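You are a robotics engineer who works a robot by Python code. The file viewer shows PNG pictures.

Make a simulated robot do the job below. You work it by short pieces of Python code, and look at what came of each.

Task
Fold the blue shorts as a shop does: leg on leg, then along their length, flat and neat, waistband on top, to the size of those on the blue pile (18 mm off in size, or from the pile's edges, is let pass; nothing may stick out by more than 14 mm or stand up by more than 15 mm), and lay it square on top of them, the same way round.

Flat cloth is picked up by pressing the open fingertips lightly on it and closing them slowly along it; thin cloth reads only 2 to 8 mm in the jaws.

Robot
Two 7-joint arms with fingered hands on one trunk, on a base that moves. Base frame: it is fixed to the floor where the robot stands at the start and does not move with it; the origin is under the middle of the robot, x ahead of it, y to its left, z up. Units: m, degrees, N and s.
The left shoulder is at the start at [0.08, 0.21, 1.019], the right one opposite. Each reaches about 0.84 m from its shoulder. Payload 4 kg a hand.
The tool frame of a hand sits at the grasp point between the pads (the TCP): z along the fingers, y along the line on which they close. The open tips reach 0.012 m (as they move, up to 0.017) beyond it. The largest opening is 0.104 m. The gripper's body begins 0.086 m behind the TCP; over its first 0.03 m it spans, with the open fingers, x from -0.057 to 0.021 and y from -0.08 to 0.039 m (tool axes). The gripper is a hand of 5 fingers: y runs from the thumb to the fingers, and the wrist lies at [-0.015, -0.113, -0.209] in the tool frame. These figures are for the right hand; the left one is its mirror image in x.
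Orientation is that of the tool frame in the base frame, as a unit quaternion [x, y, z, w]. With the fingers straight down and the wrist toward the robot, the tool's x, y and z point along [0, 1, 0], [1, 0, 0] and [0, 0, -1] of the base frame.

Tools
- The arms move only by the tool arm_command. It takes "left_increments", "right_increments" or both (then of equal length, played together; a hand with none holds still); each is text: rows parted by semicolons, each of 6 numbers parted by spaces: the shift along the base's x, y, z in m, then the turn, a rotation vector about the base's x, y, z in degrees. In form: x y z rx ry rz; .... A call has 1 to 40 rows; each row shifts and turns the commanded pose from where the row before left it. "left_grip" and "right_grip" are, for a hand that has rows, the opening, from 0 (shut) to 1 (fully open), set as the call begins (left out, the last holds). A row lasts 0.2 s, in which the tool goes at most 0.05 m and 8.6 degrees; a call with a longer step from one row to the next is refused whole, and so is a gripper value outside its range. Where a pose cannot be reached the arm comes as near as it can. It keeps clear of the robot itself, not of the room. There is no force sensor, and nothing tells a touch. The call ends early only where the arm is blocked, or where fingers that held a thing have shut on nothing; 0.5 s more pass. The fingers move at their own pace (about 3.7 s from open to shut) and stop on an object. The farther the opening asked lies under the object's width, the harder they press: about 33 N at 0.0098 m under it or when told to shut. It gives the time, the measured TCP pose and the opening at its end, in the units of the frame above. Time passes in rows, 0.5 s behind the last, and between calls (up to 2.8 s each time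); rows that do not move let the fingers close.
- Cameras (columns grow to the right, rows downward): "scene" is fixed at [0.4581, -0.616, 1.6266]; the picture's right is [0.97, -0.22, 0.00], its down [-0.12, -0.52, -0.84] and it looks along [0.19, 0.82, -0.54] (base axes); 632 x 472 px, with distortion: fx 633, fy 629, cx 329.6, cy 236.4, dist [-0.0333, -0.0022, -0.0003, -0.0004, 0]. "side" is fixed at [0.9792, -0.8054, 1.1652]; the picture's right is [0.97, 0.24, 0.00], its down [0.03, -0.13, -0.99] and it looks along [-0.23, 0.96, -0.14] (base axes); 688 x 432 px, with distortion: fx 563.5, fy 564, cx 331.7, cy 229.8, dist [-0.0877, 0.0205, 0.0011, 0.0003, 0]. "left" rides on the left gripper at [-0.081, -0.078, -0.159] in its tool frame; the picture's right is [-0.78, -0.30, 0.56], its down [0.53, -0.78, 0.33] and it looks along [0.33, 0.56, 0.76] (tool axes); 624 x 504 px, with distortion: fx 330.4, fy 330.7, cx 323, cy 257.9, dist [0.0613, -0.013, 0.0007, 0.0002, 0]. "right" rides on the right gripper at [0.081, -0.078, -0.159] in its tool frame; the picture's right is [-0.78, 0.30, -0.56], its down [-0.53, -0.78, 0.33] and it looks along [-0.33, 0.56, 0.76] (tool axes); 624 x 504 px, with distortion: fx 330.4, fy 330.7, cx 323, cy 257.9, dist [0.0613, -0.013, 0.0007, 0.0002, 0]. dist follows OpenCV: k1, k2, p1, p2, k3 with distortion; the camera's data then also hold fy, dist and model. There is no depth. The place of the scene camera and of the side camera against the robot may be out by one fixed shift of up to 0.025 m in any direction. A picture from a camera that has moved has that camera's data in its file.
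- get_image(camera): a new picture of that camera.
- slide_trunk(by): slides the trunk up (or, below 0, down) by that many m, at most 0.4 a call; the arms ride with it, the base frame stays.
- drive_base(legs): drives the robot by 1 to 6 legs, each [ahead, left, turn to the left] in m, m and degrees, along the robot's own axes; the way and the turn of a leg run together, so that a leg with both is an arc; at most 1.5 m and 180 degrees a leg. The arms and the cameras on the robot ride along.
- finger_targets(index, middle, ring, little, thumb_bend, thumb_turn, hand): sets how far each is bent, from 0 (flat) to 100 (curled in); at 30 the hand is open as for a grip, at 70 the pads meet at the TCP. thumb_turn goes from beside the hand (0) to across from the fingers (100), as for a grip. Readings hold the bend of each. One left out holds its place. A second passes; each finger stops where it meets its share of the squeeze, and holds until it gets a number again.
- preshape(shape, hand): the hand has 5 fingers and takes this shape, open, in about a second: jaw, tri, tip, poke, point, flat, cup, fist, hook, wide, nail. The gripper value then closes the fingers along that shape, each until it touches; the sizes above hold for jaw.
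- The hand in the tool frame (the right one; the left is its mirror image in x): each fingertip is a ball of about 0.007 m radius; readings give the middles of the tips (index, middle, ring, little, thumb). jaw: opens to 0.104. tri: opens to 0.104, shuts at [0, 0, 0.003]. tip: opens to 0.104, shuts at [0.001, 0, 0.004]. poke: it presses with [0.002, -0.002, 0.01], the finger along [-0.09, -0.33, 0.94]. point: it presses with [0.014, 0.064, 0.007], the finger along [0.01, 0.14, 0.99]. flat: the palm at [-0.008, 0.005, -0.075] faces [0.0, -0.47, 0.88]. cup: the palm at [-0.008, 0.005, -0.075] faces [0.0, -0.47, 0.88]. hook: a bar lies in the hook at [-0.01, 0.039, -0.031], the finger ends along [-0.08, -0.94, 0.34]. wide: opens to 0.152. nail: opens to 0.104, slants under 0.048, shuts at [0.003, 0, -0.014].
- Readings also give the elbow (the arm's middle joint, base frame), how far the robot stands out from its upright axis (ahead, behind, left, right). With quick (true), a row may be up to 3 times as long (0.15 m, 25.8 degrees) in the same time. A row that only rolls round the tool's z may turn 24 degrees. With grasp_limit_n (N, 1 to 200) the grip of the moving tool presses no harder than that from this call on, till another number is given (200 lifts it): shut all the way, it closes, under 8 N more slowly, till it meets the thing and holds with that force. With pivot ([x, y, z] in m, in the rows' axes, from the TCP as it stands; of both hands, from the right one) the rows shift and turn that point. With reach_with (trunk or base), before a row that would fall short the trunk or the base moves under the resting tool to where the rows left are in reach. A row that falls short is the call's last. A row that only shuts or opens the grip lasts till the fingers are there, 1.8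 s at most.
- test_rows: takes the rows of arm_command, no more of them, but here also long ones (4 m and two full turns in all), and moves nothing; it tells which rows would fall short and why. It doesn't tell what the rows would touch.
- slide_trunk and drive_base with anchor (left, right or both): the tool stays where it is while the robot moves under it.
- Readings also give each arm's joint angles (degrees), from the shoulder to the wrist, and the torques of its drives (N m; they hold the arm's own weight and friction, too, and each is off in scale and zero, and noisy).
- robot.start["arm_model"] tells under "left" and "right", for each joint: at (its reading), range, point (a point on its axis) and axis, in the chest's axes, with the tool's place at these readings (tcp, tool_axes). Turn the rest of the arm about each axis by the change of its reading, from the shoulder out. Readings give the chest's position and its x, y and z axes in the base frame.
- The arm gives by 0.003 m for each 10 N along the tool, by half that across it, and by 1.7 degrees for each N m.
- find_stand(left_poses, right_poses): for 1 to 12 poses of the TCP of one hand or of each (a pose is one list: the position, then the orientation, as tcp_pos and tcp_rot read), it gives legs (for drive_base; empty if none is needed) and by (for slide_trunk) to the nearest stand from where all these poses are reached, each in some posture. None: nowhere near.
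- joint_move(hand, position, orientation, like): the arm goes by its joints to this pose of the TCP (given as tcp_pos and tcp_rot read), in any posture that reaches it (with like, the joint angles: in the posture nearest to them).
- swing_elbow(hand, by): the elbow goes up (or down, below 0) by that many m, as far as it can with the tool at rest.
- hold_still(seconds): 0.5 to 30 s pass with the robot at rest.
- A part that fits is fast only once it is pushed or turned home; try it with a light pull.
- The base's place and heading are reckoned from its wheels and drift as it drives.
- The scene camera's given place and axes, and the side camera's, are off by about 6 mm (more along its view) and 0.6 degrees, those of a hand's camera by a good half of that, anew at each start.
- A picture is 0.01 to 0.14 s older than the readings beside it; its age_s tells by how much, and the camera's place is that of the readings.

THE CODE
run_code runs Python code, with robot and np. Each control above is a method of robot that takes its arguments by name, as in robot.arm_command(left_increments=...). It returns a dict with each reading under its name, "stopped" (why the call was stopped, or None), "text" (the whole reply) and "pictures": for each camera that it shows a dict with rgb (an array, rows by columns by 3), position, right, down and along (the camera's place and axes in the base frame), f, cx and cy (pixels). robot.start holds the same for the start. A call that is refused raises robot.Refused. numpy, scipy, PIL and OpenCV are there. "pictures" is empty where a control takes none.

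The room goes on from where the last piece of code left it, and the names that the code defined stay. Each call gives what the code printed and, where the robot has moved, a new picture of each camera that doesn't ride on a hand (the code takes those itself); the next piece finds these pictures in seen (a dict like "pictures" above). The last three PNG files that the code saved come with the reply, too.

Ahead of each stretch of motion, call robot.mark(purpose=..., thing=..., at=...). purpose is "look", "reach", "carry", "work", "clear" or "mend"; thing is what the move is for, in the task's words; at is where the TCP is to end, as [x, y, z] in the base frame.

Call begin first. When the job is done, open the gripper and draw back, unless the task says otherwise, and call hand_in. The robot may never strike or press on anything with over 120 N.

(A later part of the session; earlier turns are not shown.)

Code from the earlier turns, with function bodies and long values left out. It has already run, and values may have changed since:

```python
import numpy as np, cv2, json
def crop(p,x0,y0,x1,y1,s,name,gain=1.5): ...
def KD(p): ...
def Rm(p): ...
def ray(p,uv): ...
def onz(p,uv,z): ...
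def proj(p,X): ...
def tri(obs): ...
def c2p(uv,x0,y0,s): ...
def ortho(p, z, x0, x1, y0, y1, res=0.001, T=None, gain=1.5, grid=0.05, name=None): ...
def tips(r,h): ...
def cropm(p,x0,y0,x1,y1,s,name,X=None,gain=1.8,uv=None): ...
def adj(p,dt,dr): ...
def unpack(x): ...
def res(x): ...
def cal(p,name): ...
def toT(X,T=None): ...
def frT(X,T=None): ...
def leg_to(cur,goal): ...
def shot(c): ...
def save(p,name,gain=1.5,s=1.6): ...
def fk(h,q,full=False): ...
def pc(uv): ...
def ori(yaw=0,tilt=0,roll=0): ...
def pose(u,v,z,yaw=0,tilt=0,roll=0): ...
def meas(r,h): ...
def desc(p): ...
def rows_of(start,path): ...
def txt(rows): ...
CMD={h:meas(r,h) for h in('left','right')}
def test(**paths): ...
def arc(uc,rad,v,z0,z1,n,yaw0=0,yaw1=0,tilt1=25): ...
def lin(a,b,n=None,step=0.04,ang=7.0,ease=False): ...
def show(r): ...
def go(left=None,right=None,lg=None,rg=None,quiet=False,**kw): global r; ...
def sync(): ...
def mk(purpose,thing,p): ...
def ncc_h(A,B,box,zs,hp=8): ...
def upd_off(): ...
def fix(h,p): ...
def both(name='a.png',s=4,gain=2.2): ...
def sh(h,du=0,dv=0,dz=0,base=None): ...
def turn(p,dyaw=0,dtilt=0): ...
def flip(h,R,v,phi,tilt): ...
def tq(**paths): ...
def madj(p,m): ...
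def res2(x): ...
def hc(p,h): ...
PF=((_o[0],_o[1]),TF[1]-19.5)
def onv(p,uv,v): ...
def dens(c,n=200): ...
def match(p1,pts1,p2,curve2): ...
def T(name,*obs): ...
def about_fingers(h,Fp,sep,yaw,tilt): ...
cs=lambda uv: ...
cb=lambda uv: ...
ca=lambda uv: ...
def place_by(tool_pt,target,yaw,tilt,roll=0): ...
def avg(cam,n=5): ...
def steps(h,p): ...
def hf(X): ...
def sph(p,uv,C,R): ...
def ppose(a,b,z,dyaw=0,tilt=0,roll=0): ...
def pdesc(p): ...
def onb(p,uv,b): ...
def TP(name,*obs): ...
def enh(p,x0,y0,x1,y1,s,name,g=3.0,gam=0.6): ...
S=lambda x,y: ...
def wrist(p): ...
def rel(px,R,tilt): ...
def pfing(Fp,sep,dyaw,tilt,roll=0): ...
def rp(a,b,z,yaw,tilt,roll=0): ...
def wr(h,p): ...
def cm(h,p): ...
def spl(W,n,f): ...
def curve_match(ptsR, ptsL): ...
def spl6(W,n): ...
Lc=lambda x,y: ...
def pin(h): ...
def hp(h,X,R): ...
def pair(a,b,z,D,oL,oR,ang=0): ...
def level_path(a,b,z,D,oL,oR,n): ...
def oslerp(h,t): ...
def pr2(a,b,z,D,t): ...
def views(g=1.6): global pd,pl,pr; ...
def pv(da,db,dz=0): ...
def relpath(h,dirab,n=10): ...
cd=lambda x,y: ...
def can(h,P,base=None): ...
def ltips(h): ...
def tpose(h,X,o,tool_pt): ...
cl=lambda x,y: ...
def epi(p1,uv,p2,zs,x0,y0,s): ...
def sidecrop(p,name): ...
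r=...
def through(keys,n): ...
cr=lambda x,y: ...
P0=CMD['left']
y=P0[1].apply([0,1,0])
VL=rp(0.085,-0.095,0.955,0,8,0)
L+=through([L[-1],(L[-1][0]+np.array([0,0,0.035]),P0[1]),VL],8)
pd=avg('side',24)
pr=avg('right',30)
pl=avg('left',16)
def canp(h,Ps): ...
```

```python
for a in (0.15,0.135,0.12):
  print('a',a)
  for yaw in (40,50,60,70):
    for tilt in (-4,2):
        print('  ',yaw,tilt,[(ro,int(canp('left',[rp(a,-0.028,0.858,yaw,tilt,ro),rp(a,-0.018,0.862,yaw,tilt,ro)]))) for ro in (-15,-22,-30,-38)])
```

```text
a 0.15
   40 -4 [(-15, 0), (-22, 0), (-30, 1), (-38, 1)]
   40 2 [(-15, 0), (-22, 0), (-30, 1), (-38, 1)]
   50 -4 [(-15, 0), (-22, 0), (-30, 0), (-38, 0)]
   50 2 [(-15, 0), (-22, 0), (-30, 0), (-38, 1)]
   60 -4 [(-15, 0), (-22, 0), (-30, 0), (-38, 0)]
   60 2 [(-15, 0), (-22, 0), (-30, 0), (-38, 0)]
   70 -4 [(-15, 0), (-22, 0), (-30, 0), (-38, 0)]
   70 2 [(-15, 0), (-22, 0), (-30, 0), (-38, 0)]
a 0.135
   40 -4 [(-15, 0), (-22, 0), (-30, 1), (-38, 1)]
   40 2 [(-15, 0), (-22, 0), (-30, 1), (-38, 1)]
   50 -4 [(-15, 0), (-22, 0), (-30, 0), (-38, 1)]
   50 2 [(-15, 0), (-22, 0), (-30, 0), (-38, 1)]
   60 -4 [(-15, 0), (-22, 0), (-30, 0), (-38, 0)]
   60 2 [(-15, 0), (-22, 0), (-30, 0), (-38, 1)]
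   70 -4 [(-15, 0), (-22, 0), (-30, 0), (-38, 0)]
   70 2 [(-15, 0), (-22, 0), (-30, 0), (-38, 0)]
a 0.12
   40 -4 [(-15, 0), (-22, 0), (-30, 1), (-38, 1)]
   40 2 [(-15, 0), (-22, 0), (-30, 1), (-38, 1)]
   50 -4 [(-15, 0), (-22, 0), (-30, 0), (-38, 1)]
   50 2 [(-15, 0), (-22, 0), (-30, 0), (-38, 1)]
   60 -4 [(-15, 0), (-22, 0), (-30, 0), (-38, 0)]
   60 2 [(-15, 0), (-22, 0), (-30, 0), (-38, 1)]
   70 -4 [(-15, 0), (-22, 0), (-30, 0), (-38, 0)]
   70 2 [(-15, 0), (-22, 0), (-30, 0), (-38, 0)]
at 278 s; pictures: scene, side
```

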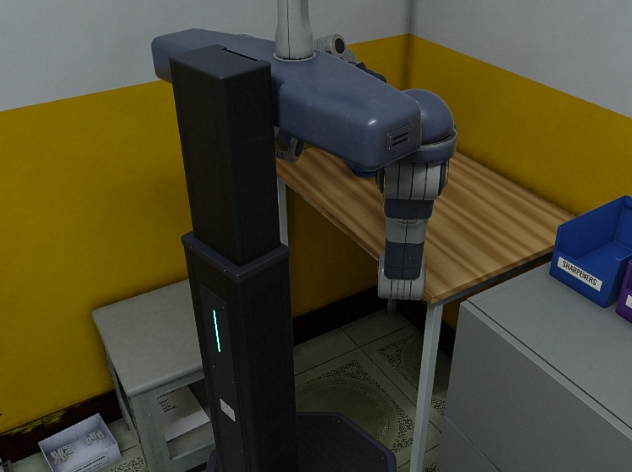

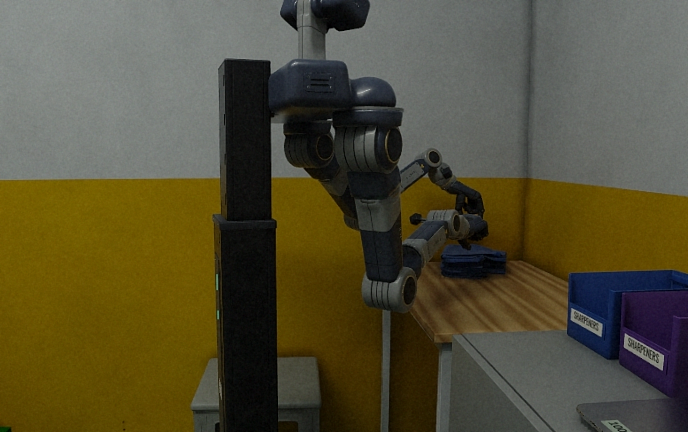

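```python
enh(pl,280,210,624,504,3,'l.png',3,0.75); enh(pr,90,145,320,360,4.5,'r.png',3.0,0.8)
cl=lambda x,y:(pl,pc((x,y))); cr=lambda x,y:(pr,c2p((x,y),90,145,4.5))
TP('WC',cl(534,402),cr(828,412)); TP('WCseam',cl(527,437),cr(742,372))
TP('crest end',cl(708,367),cr(930,538)); TP('wseam',cl(718,415),cr(822,538)); TP('inner end',cl(727,363),cr(938,630)); TP('inner seam',cl(738,404),cr(845,612))
TP('hem end',cl(871,434),cr(836,655)); TP('FO inner',cl(945,795),cr(178,505))
TP('hem arch',cl(800,450),cr(752,567))
for q in((515,470),(505,500),(495,530)): print(np.round(toT(onz(*cl(*q),0.856)[0],PF),4))
```

```text
WC [ 0.1978 -0.0307  0.8583] [0. 0.]
WCseam [ 0.1687 -0.0267  0.8596] [0.0028 0.0028]
crest end [ 0.171  -0.1492  0.8767] [0. 0.]
wseam [ 0.1464 -0.1473  0.867 ] [0.002 0.002]
inner end [ 0.1858 -0.1537  0.8542] [0.0004 0.0004]
inner seam [ 0.1586 -0.1544  0.8526] [0.0015 0.0015]
hem end [ 0.1234 -0.2048  0.8676] [0.0008 0.0008]
FO inner [ 0.0036 -0.1919  0.8571] [0.0003 0.0003]
hem arch [ 0.1168 -0.1776  0.8692] [0.0041 0.0041]
[ 0.1523 -0.0161  0.856 ]
[ 0.1332 -0.0094  0.856 ]
[ 0.1148 -0.003   0.856 ]
at 278 s; pictures: l.png, r.png
```

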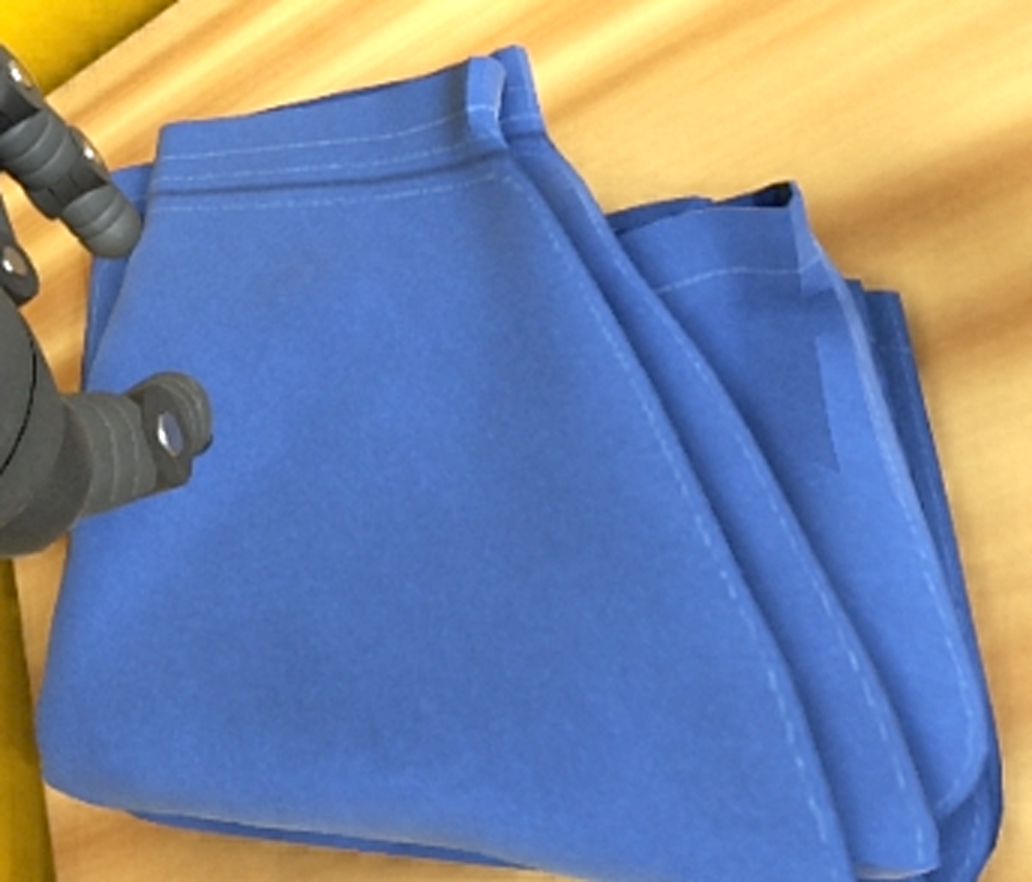

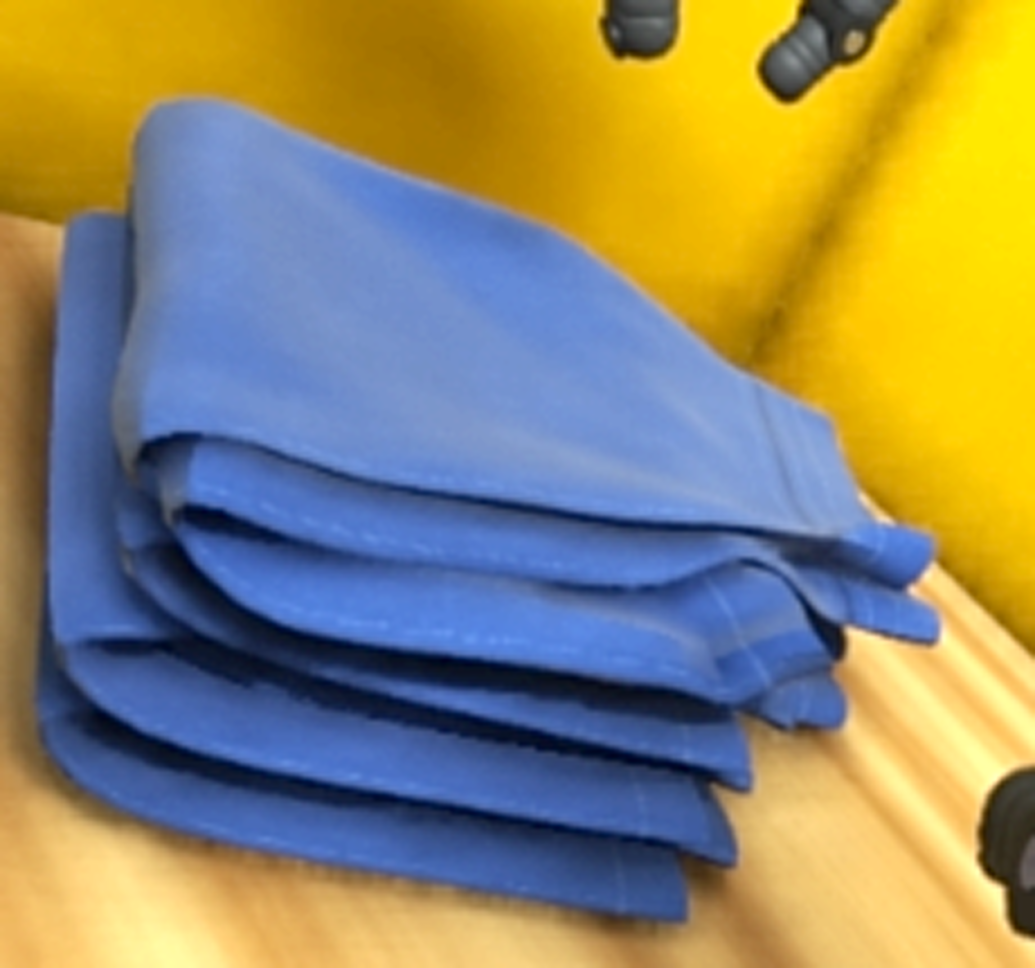

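```python
upd_off()
oL=(40,-4,-30); tT=np.array([0.0004,-0.026,0.003])
L1=tpose('left',(0.137,-0.050,0.888),oL,tT); L2=tpose('left',(0.137,-0.049,0.8558),oL,tT)
L=lin(CMD['left'],L1,9,ease=True)+lin(L1,L2,5,ease=True)
print(steps('left',L),np.round(wr('left',L2),3),np.round(cm('left',L2),3))
if tq(left=L):
    mk('reach','centre fold of the blue shorts near the waistband',L2)
    go(left=L,lg=0.355); robot.get_image(camera='left')
    print(np.round([toT(x,PF) for x in tips(r,'left')],4))
    pl=avg('left',8); pr=avg('right',12); save(pl,'l.png',2.5); enh(pr,90,130,340,340,4.2,'r.png',3.2,0.75)
```

```text
(6.8253952850536255, np.float64(0.01581984012766981)) [0.209 0.666 1.036] [0.306 0.606 1.038]
left hand would fall short: row 9 (row 9: joint 3, 7 at its end (1 is at the shoulder); short by 0.009 m and 4.0 degrees; another posture of the arm reaches the last pose; with reach_with the robot looks for a place from which the rows are in reach)
at 278 s; pictures: scene, side
```

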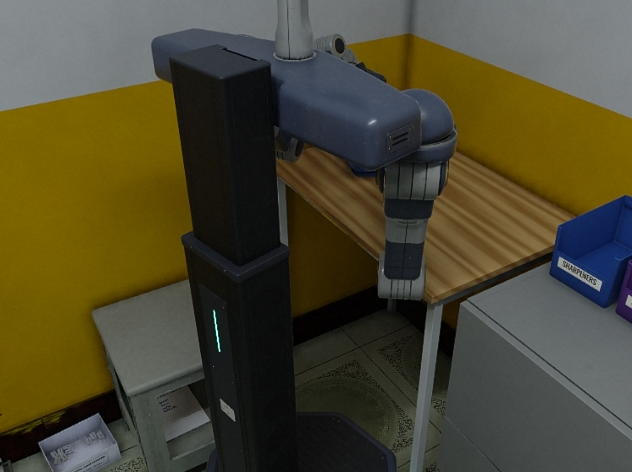

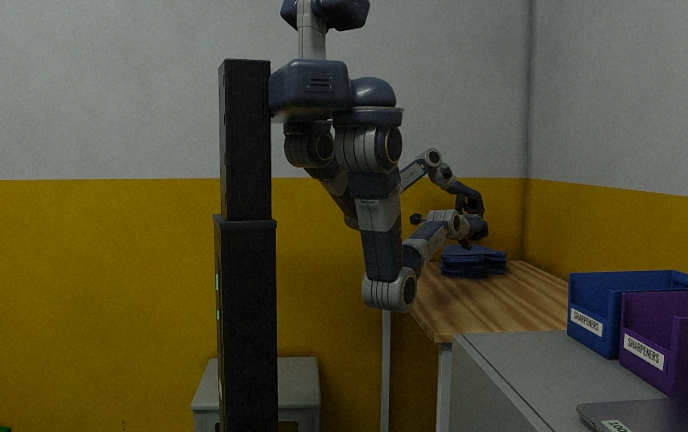

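```python
def plan(o):
    L1=tpose('left',(0.137,-0.049,0.885),o,tT); L2=tpose('left',(0.137,-0.049,0.8558),o,tT)
    tc=np.array([0.0004,-0.0095,0.003])
    L3=tpose('left',(0.137,-0.049,0.8558),o,tc); L4=tpose('left',(0.139,-0.028,0.863),o,tc); L5=tpose('left',(0.139,-0.028,0.90),o,tT)
    return lin(CMD['left'],L1,9,ease=True)+lin(L1,L2,5,ease=True),[L3,L4,L5]
for yaw in (30,34,37):
    for ro in (-28,-33,-38):
        A,B=plan((yaw,-4,ro)); t=robot.test_rows(left_increments=txt(rows_of(CMD['left'],A+B)))
        print(yaw,ro,'every row' in t['text'],np.round(wr('left',B[1]),3))
```

```text
30 -28 False [0.217 0.694 1.048]
30 -33 False [0.208 0.707 1.038]
30 -38 False [0.201 0.719 1.026]
34 -28 False [0.213 0.684 1.048]
34 -33 False [0.204 0.697 1.038]
34 -38 False [0.196 0.708 1.026]
37 -28 False [0.211 0.677 1.048]
37 -33 False [0.202 0.689 1.038]
37 -38 False [0.192 0.7   1.026]
at 278 s; pictures: scene, side
```

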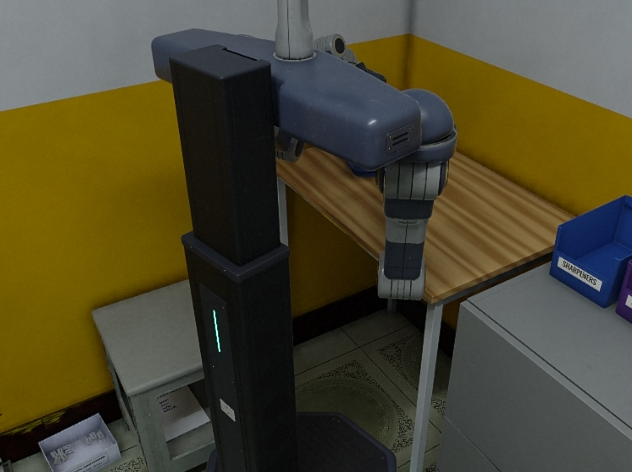

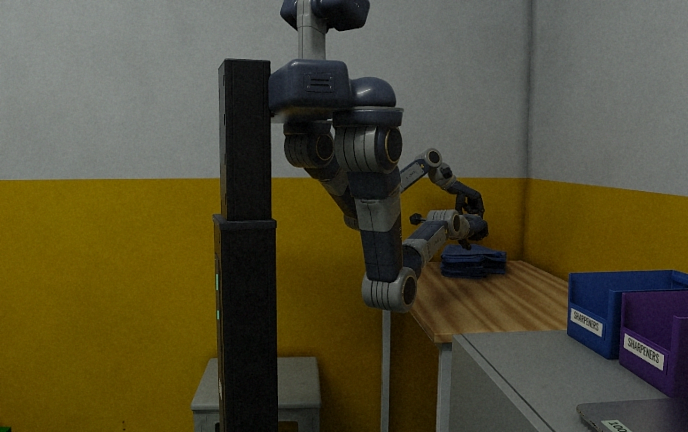

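```python
def why(h,path):
    t=robot.test_rows(**{h+'_increments':txt(rows_of(CMD[h],path))}); return ' '.join(l for l in t['text'].split('\n') if 'fingertips' not in l)[:200]
for o in((30,-4,-28),(34,-4,-33),(37,-4,-38),(25,-4,-25),(20,-4,-20),(34,2,-33)):
    A,B=plan(o); print(o,why('left',A+B))
am=robot.start['arm_model']['left']; print([ (j.get('range')) for j in (am['joints'] if 'joints' in am else am) ] if not isinstance(am,dict) or 'joints' in am else am)
```

```text
(30, -4, -28) left hand would fall short: row 9, 12, 17 (row 9: joint 4 at its end (1 is at the shoulder); short by 0.007 m and 2.0 degrees; no clear posture reaches the last pose from here; it does with the base 0
(34, -4, -33) left hand would fall short: row 11, 14, 17 (row 11: joint 4 at its end (1 is at the shoulder); short by 0.007 m and 0.0 degrees; no clear posture reaches the last pose from here; it does with the base
(37, -4, -38) left hand would fall short: row 14, 17 (row 14: joint 4 at its end (1 is at the shoulder); short by 0.006 m and 0.0 degrees; the last pose is in reach with the trunk moved by -0.1 m; with reach_with t
(25, -4, -25) left hand would fall short: row 8, 9, 13, 17 (row 8: joint 4 at its end (1 is at the shoulder); short by 0.004 m and 1.0 degrees; no clear posture reaches the last pose from here; it does with the bas
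(20, -4, -20) left hand would fall short: row 8, 9, 13, 17 (row 8: joint 4 at its end (1 is at the shoulder); short by 0.007 m and 2.0 degrees; no clear posture reaches the last pose from here; it does with the bas
(34, 2, -33) every row is in reach
{'at': [90.43, 73.8, -46.19, 104.02, 78.97, -98.48, 2.32], 'range': [[-107.0, 107.0], [-66.0, 124.0], [-147.0, 147.0], [2.0, 147.0], [-164.0, 164.0], [-115.0, 115.0], [-172.0, 172.0]], 'point': [[0.0783, 0.2076, 0.0707], [0.0784, 0.2077, 0.0007], [0.0778, 0.2942, -0.0242], [0.062, 0.4921, -0.0957], [0.1258, 0.4685, -0.0251], [0.2685, 0.46, 0.1205], [0.3107, 0.4602, 0.0647]], 'axis': [[-0.0015, -0.0022, 1.0], [1.0, 0.0076, 0.0015], [0.0068, -0.9609, 0.2769], [0.6949, -0.1946, -0.6923], [-0.6993, 0.0414, -0.7136], [-0.0314, -0.9991, -0.0272], [-0.6031, -0.0027, 0.7976]], 'slides': [False, False, False, False, False, False, False], 'tcp': [0.3823, 0.4457, -0.0886], 'tool_axes': [[-0.0009, 1.0, 0.0028], [1.0, 0.0009, 0.0016], [0.0016, 0.0028, -1.0]]}
at 278 s; pictures: scene, side
```

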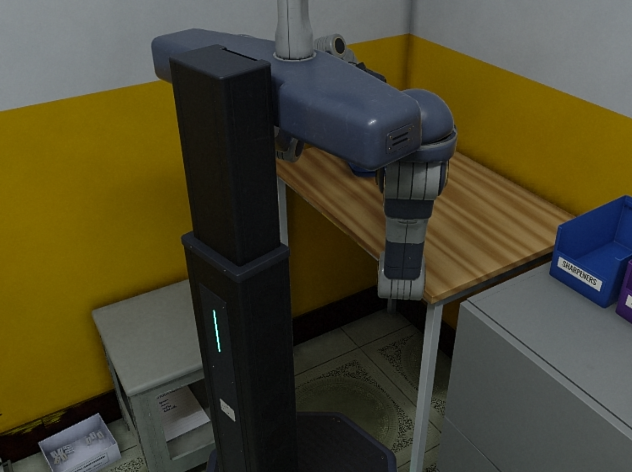

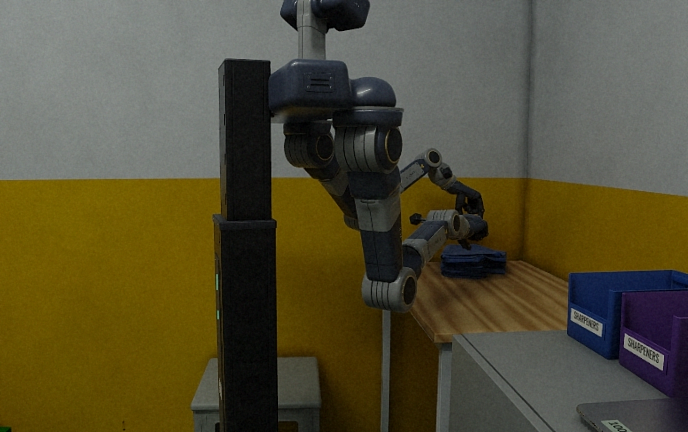

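```python
TA,TB=0.130,-0.047
def plan(o):
    L1=tpose('left',(TA,TB,0.885),o,tT); L2=tpose('left',(TA,TB,0.8555),o,tT)
    tc=np.array([0.0004,-0.0095,0.003])
    L3=tpose('left',(TA,TB,0.8555),o,tc); L4=tpose('left',(TA+0.002,TB+0.020,0.863),o,tc); L5=tpose('left',(TA,TB+0.02,0.885),o,np.array([0,-0.02,0.003]))
    return lin(CMD['left'],L1,9,ease=True)+lin(L1,L2,5,ease=True),[L3,L4,L5]
best=None
for o in((36,-2,-35),(36,0,-34),(34,0,-33),(34,2,-33)):
    A,B=plan(o); w=why('left',A+B); print(o,w)
    if best is None and 'every row' in w: best=o
oL=best; A,B=plan(oL); print(steps('left',A))
mk('reach','centre fold of the blue shorts near the waistband',A[-1])
go(left=A,lg=0.355); robot.get_image(camera='left')
print(np.round([toT(x,PF) for x in tips(r,'left')],4))
pl=avg('left',8); pr=avg('right',12); save(pl,'l.png',2.5); enh(pr,90,130,340,340,4.2,'r.png',3.2,0.75)
```

```text
(36, -2, -35) every row is in reach
(36, 0, -34) every row is in reach
(34, 0, -33) every row is in reach
(34, 2, -33) every row is in reach
(6.726804111599679, np.float64(0.01576440454187527))
t 280.9 stopped None
left [  0.3564   0.6445   0.8587  35.9629  -2.0856 -34.9869] err [-0.5  1.1  3.2] w 0.035 bend [55.0, 93.0, 95.0, 96.0, 56.0, 100.0] elbow [-0.036  0.493  1.071]
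    q [28.0, 70.9, 2.7, 6.9, -139.9, 47.8, 167.1] tq [-0.2, 15.94, 0.32, 4.96, 0.25, -0.38, -0.15]
right [ 0.2024  0.3875  0.9193 43.2527 39.8624  7.6336] err [-1.6 -1.7  1.3] w 0.0405 bend [38.0, 93.0, 95.0, 96.0, 70.0, 100.0] elbow [-0.102 -0.019  0.903]
    q [-40.3, 22.4, 0.0, 83.6, -5.8, -28.7, 11.7] tq [-0.56, 13.34, -0.74, 7.86, 0.02, 0.9, -0.01]
[[ 0.1604 -0.0039  0.854 ]
 [ 0.1135 -0.0064  0.8929]
 [ 0.097   0.0015  0.8905]
 [ 0.0855  0.0067  0.888 ]
 [ 0.1295 -0.0468  0.858 ]]
at 281 s; pictures: scene, side, l.png, r.png
```

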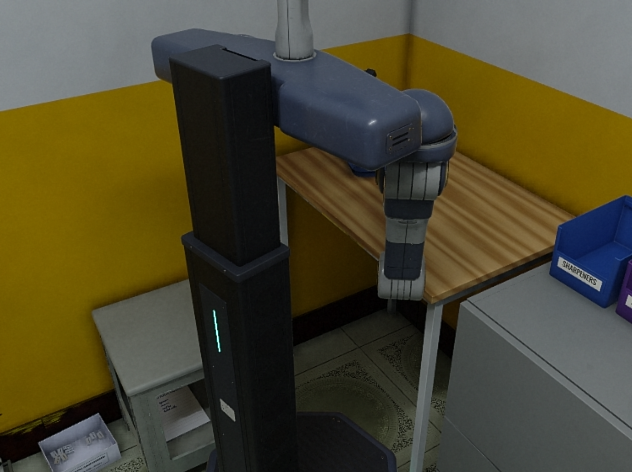

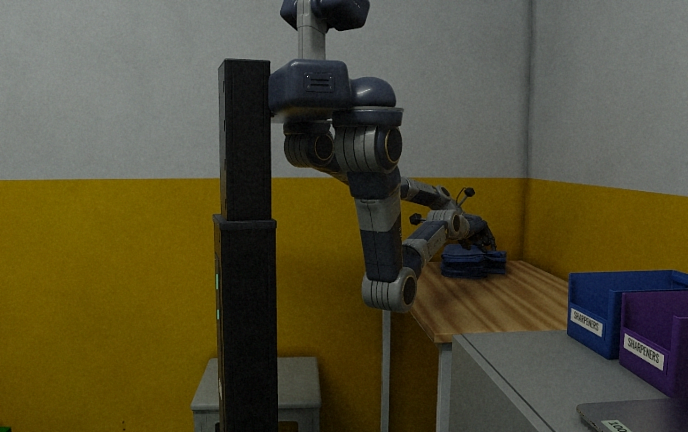

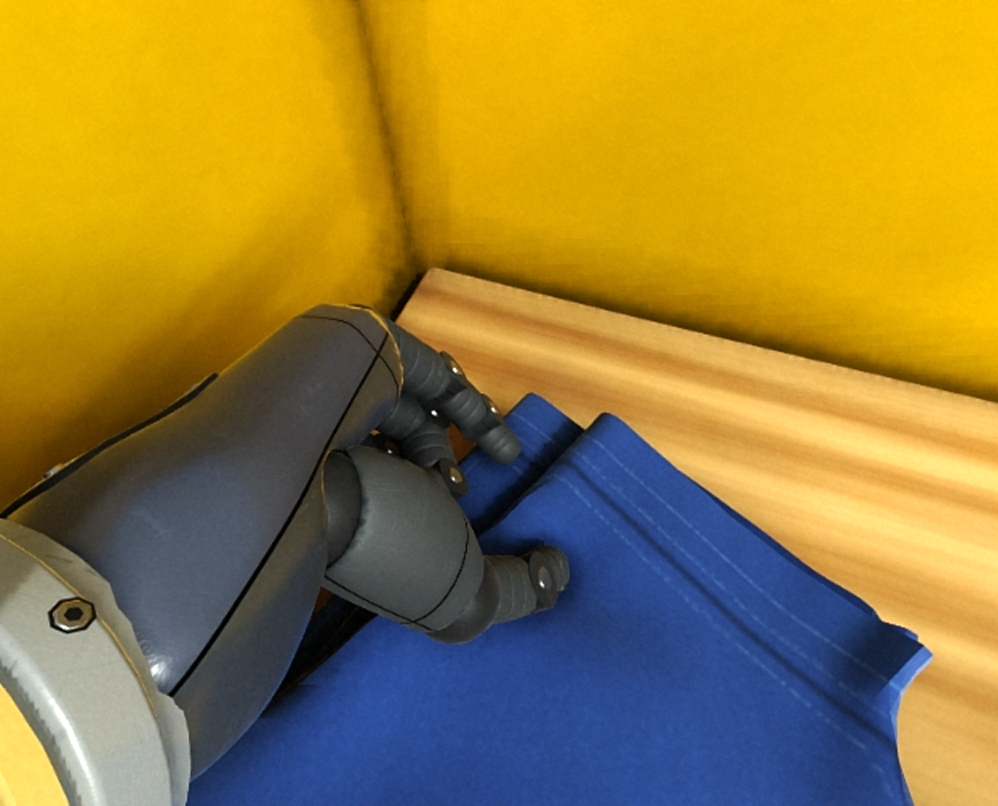

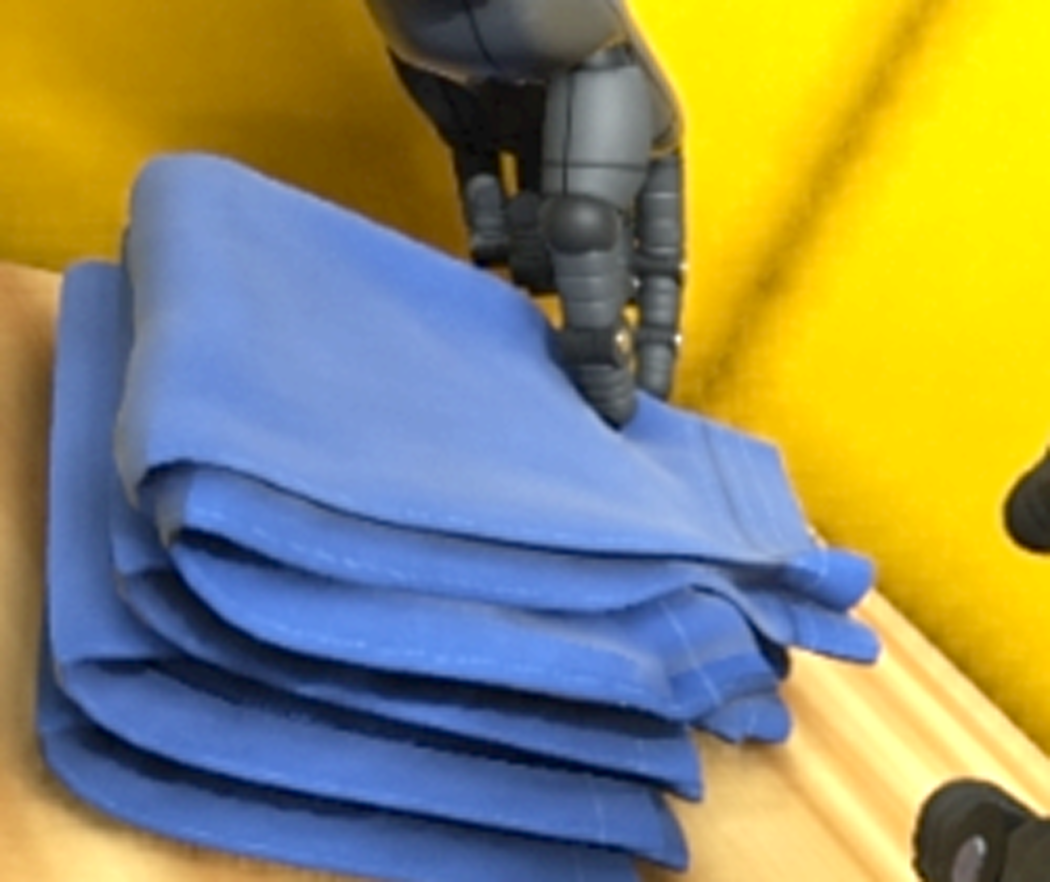

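```python
L=[]
for k in range(1,9):
    dist=max(0.019,0.052-0.0056*k)
    L.append(tpose('left',(TA,TB,0.8555),oL,np.array([0.0004,-dist/2,0.003])))
mk('work','top half of the blue shorts',B[1])
go(left=L,lg=0.0,grasp_limit_n=10); robot.get_image(camera='left')
tp=tips(r,'left'); print(np.round([toT(x,PF) for x in tp[[0,4]]],4),np.linalg.norm(tp[0]-tp[4]))
pl=avg('left',8); pr=avg('right',12); enh(pl,220,190,480,440,4,'l.png',4,0.75); enh(pr,90,130,340,340,4.2,'r.png',3.2,0.75)
```

```text
t 282.9 stopped None
left [  0.3432   0.6344   0.8596  35.9963  -1.9816 -34.953 ] err [-0.4  0.6  3.5] w 0.0 bend [66.0, 94.0, 97.0, 98.0, 70.0, 100.0] elbow [-0.05   0.477  1.032]
    q [27.4, 62.4, 4.3, 23.1, -144.9, 53.9, 172.9] tq [0.15, 14.9, 0.17, 5.1, 0.21, -0.28, -0.12]
right [ 0.2026  0.3876  0.9192 43.2527 39.8624  7.6336] err [-1.4 -1.6  1.2] w 0.0405 bend [38.0, 93.0, 95.0, 96.0, 70.0, 100.0] elbow [-0.102 -0.019  0.904]
    q [-40.3, 22.4, 0.0, 83.5, -5.8, -28.6, 11.7] tq [-0.08, 13.51, -0.52, 8.1, 0.02, 0.85, -0.05]
[[ 0.1421 -0.0338  0.8556]
 [ 0.1333 -0.0463  0.8579]] 0.015409737181405739
at 283 s; pictures: scene, side, l.png, r.png
```

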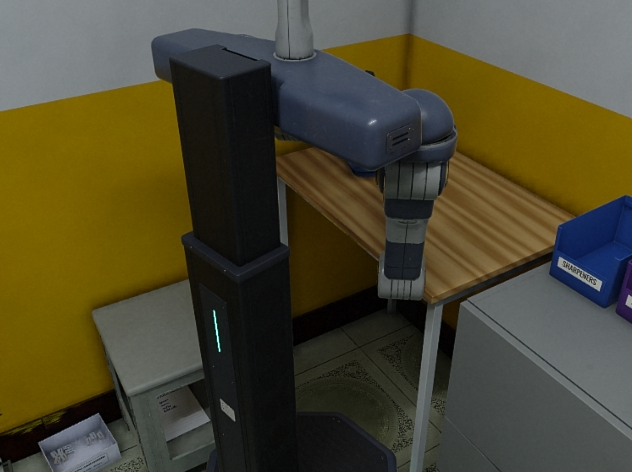

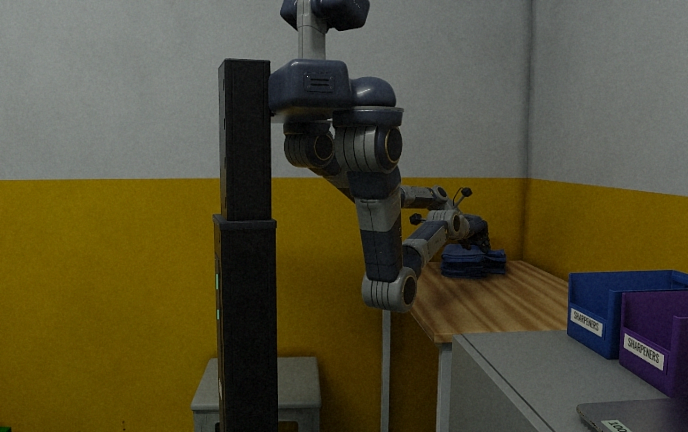

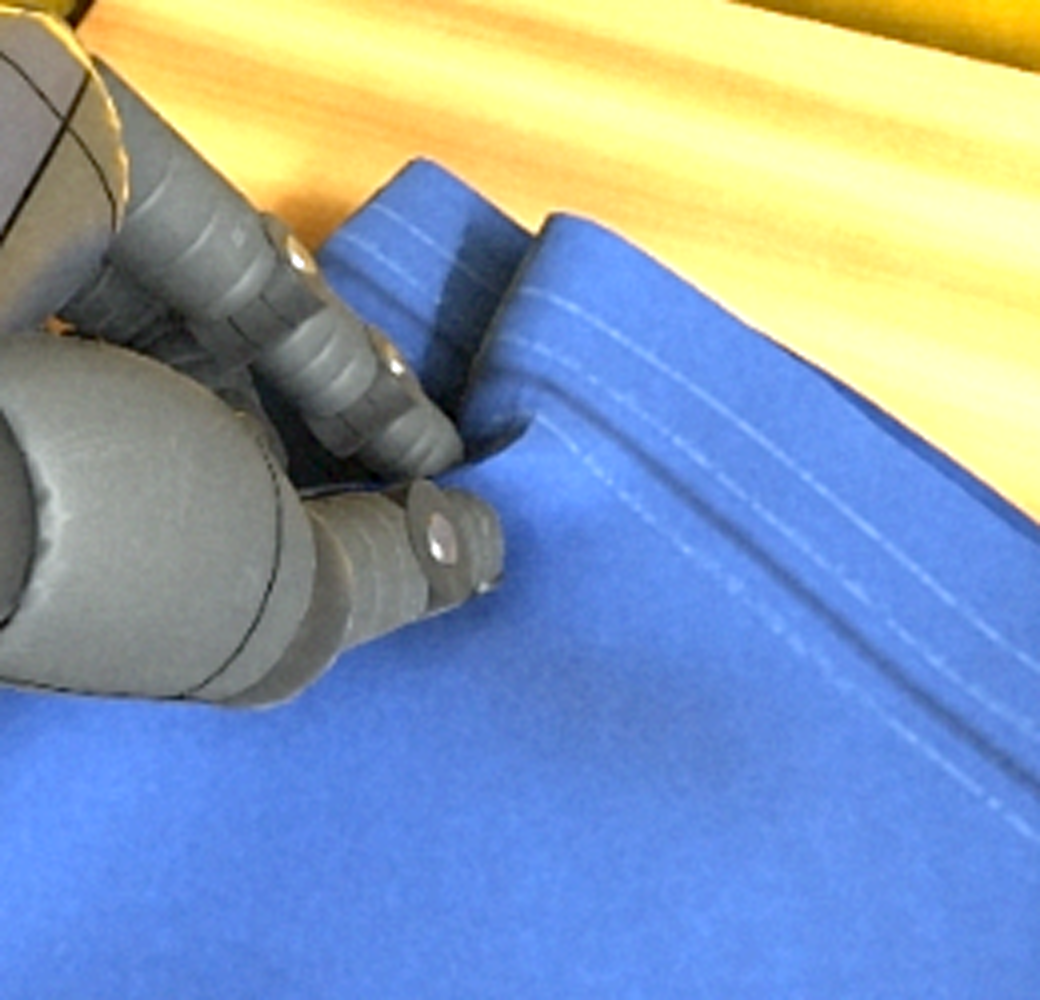

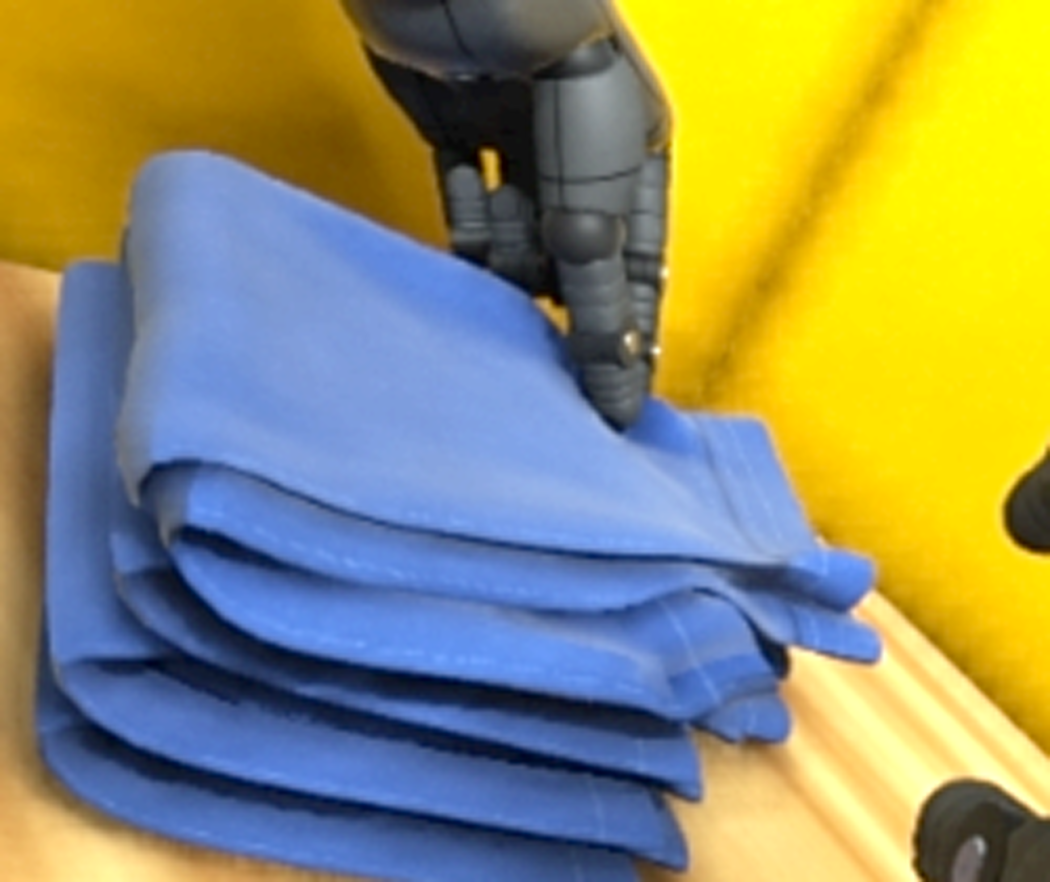

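```python
P0=CMD['left']
W=[(0,0,0),(0,0.001,0.006),(0.001,0.008,0.008),(0.0015,0.015,0.008),(0.002,0.019,0.007)]
L=spl(W,9,lambda a,b,z:(P0[0]+pv(a,b,z),P0[1]))
if tq(left=L):
    go(left=L); robot.get_image(camera='left')
    tp=tips(r,'left'); print(np.round([toT(x,PF) for x in tp[[0,4]]],4),np.linalg.norm(tp[0]-tp[4]))
    pl=avg('left',8); pr=avg('right',12); save(pl,'l.png',2.6); enh(pr,90,130,340,340,4.2,'r.png',3.2,0.75); ortho(pl,0.856,0.04,0.24,-0.2,0.04,0.0003,PF,gain=3,name='o.png')
```

```text
every row is in reach
t 285.9 stopped None
left [  0.3507   0.6511   0.8646  35.9629  -2.0856 -34.9869] err [-1.   0.2  1.5] w 0.0 bend [67.0, 100.0, 100.0, 100.0, 70.0, 100.0] elbow [-0.039  0.493  1.067]
    q [28.6, 70.0, 5.0, 9.9, -142.8, 50.0, 167.9] tq [0.57, 17.41, 0.43, 6.76, 0.52, -0.53, -0.01]
right [ 0.2027  0.3877  0.9192 43.2527 39.8624  7.6336] err [-1.2 -1.5  1.2] w 0.0405 bend [38.0, 93.0, 95.0, 96.0, 70.0, 100.0] elbow [-0.102 -0.019  0.904]
    q [-40.3, 22.3, 0.0, 83.6, -5.8, -28.6, 11.7] tq [0.05, 13.46, -0.58, 8.13, -0.04, 0.81, -0.02]
[[ 0.1436 -0.0155  0.8605]
 [ 0.1343 -0.0288  0.8628]] 0.016388410539158495
at 286 s; pictures: scene, side, l.png, r.png, o.png
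```

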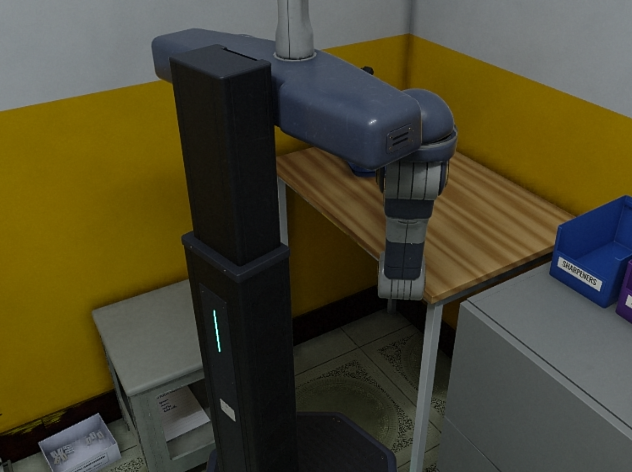

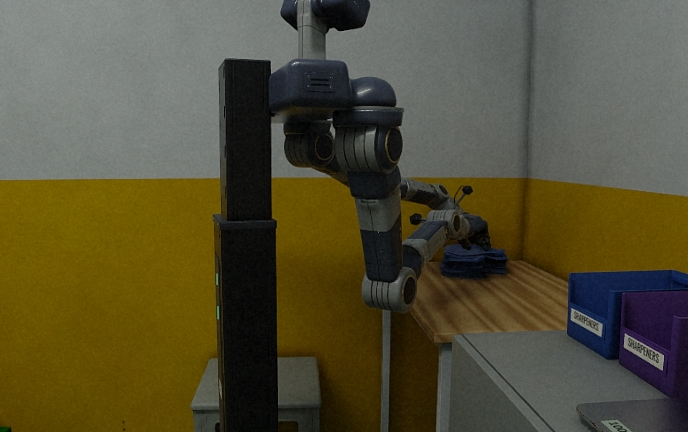

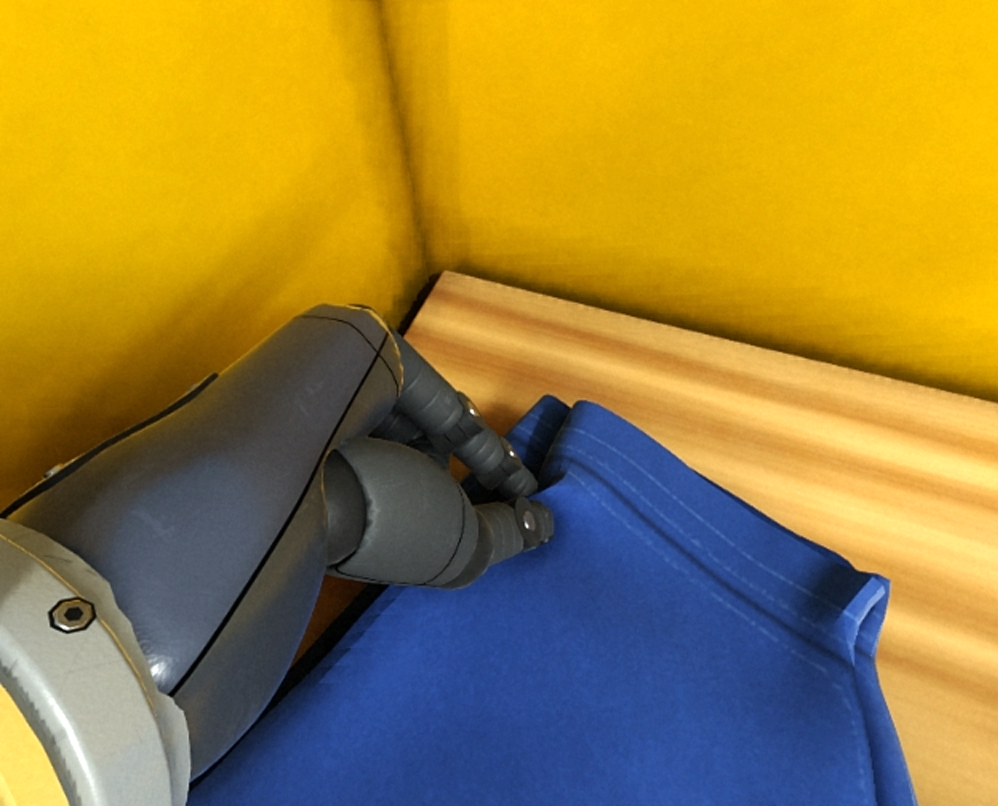

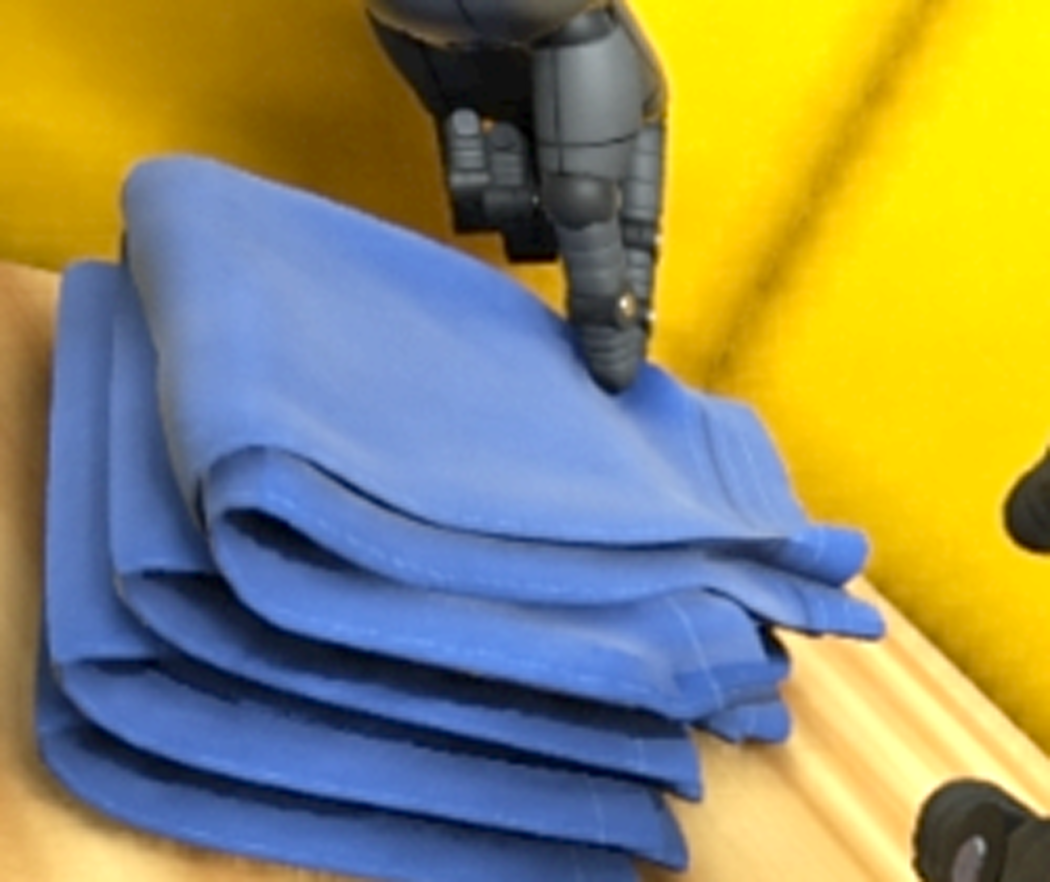

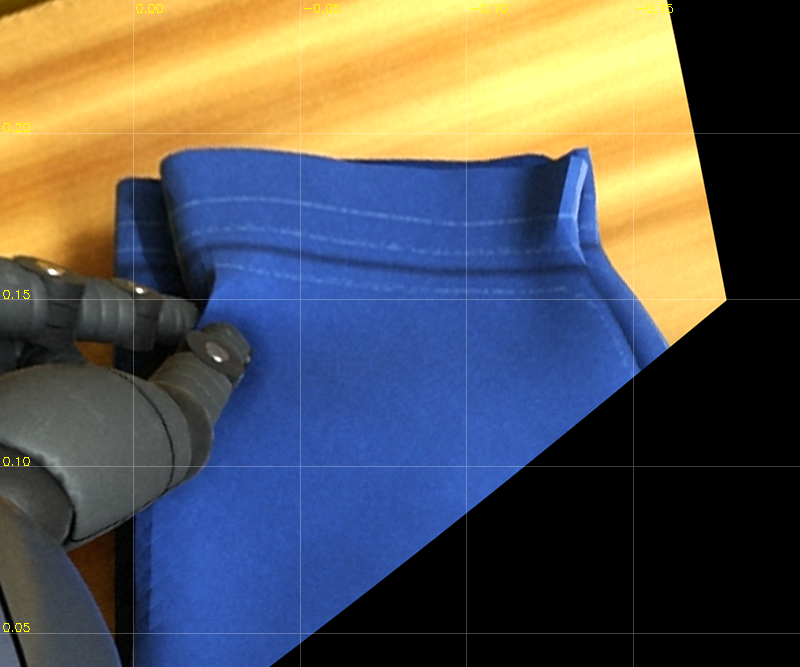

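```python
P0=CMD['left']
L=[(P0[0]+np.array([0,0,-0.002]),P0[1])]*4
VL=rp(0.06,-0.05,0.945,2,20,0)
L+=through([L[-1],(P0[0]+pv(-0.008,-0.004,0.03),P0[1]),VL],12)
print(steps('left',L))
if tq(left=L):
    mk('clear','top half of the blue shorts',VL)
    go(left=L,lg=0.25)
    r=robot.preshape(shape='flat',hand='left'); print(r['left_bend']); print(np.round(ltips('left'),4)); n_=np.array([0,-0.47,0.883]); print(np.round(ltips('left')@n_,4))
    robot.get_image(camera='left'); pl=avg('left',8); pr=avg('right',12); save(pl,'l.png',2.6); save(pr,'r.png',2.6); ortho(pl,0.856,-0.04,0.24,-0.22,0.04,0.0003,PF,gain=3,name='o.png')
```

```text
(8.208995756308868, np.float64(0.02016838046496516))
every row is in reach
t 290.3 stopped None
left [ 0.2678  0.6476  0.9462  1.6648 19.9387 -0.0056] err [-1.   0.3  1.2] w 0.0273 bend [59.0, 93.0, 95.0, 96.0, 60.0, 100.0] elbow [-0.099  0.46   0.972]
    q [32.0, 47.7, 2.3, 65.0, -143.0, 70.0, 136.3] tq [0.76, 14.58, 0.56, 5.83, 0.7, -0.84, -0.02]
right [ 0.2027  0.3877  0.9192 43.2527 39.8624  7.6336] err [-1.2 -1.5  1.2] w 0.0405 bend [38.0, 93.0, 95.0, 96.0, 70.0, 100.0] elbow [-0.102 -0.019  0.904]
    q [-40.3, 22.4, 0.0, 83.5, -5.8, -28.7, 11.7] tq [-0.44, 13.09, -0.16, 7.77, 0.02, 0.87, -0.06]
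[2.0, 5.0, 7.0, 13.0, 72.0, 8.0]
[[-0.0112  0.0945 -0.0213]
 [ 0.0108  0.0994 -0.013 ]
 [ 0.0317  0.0899 -0.016 ]
 [ 0.0552  0.0677 -0.0284]
 [-0.0463  0.0543 -0.0462]]
[-0.0632 -0.0582 -0.0564 -0.0569 -0.0663]
at 291 s; pictures: scene, side, l.png, r.png, o.png
```

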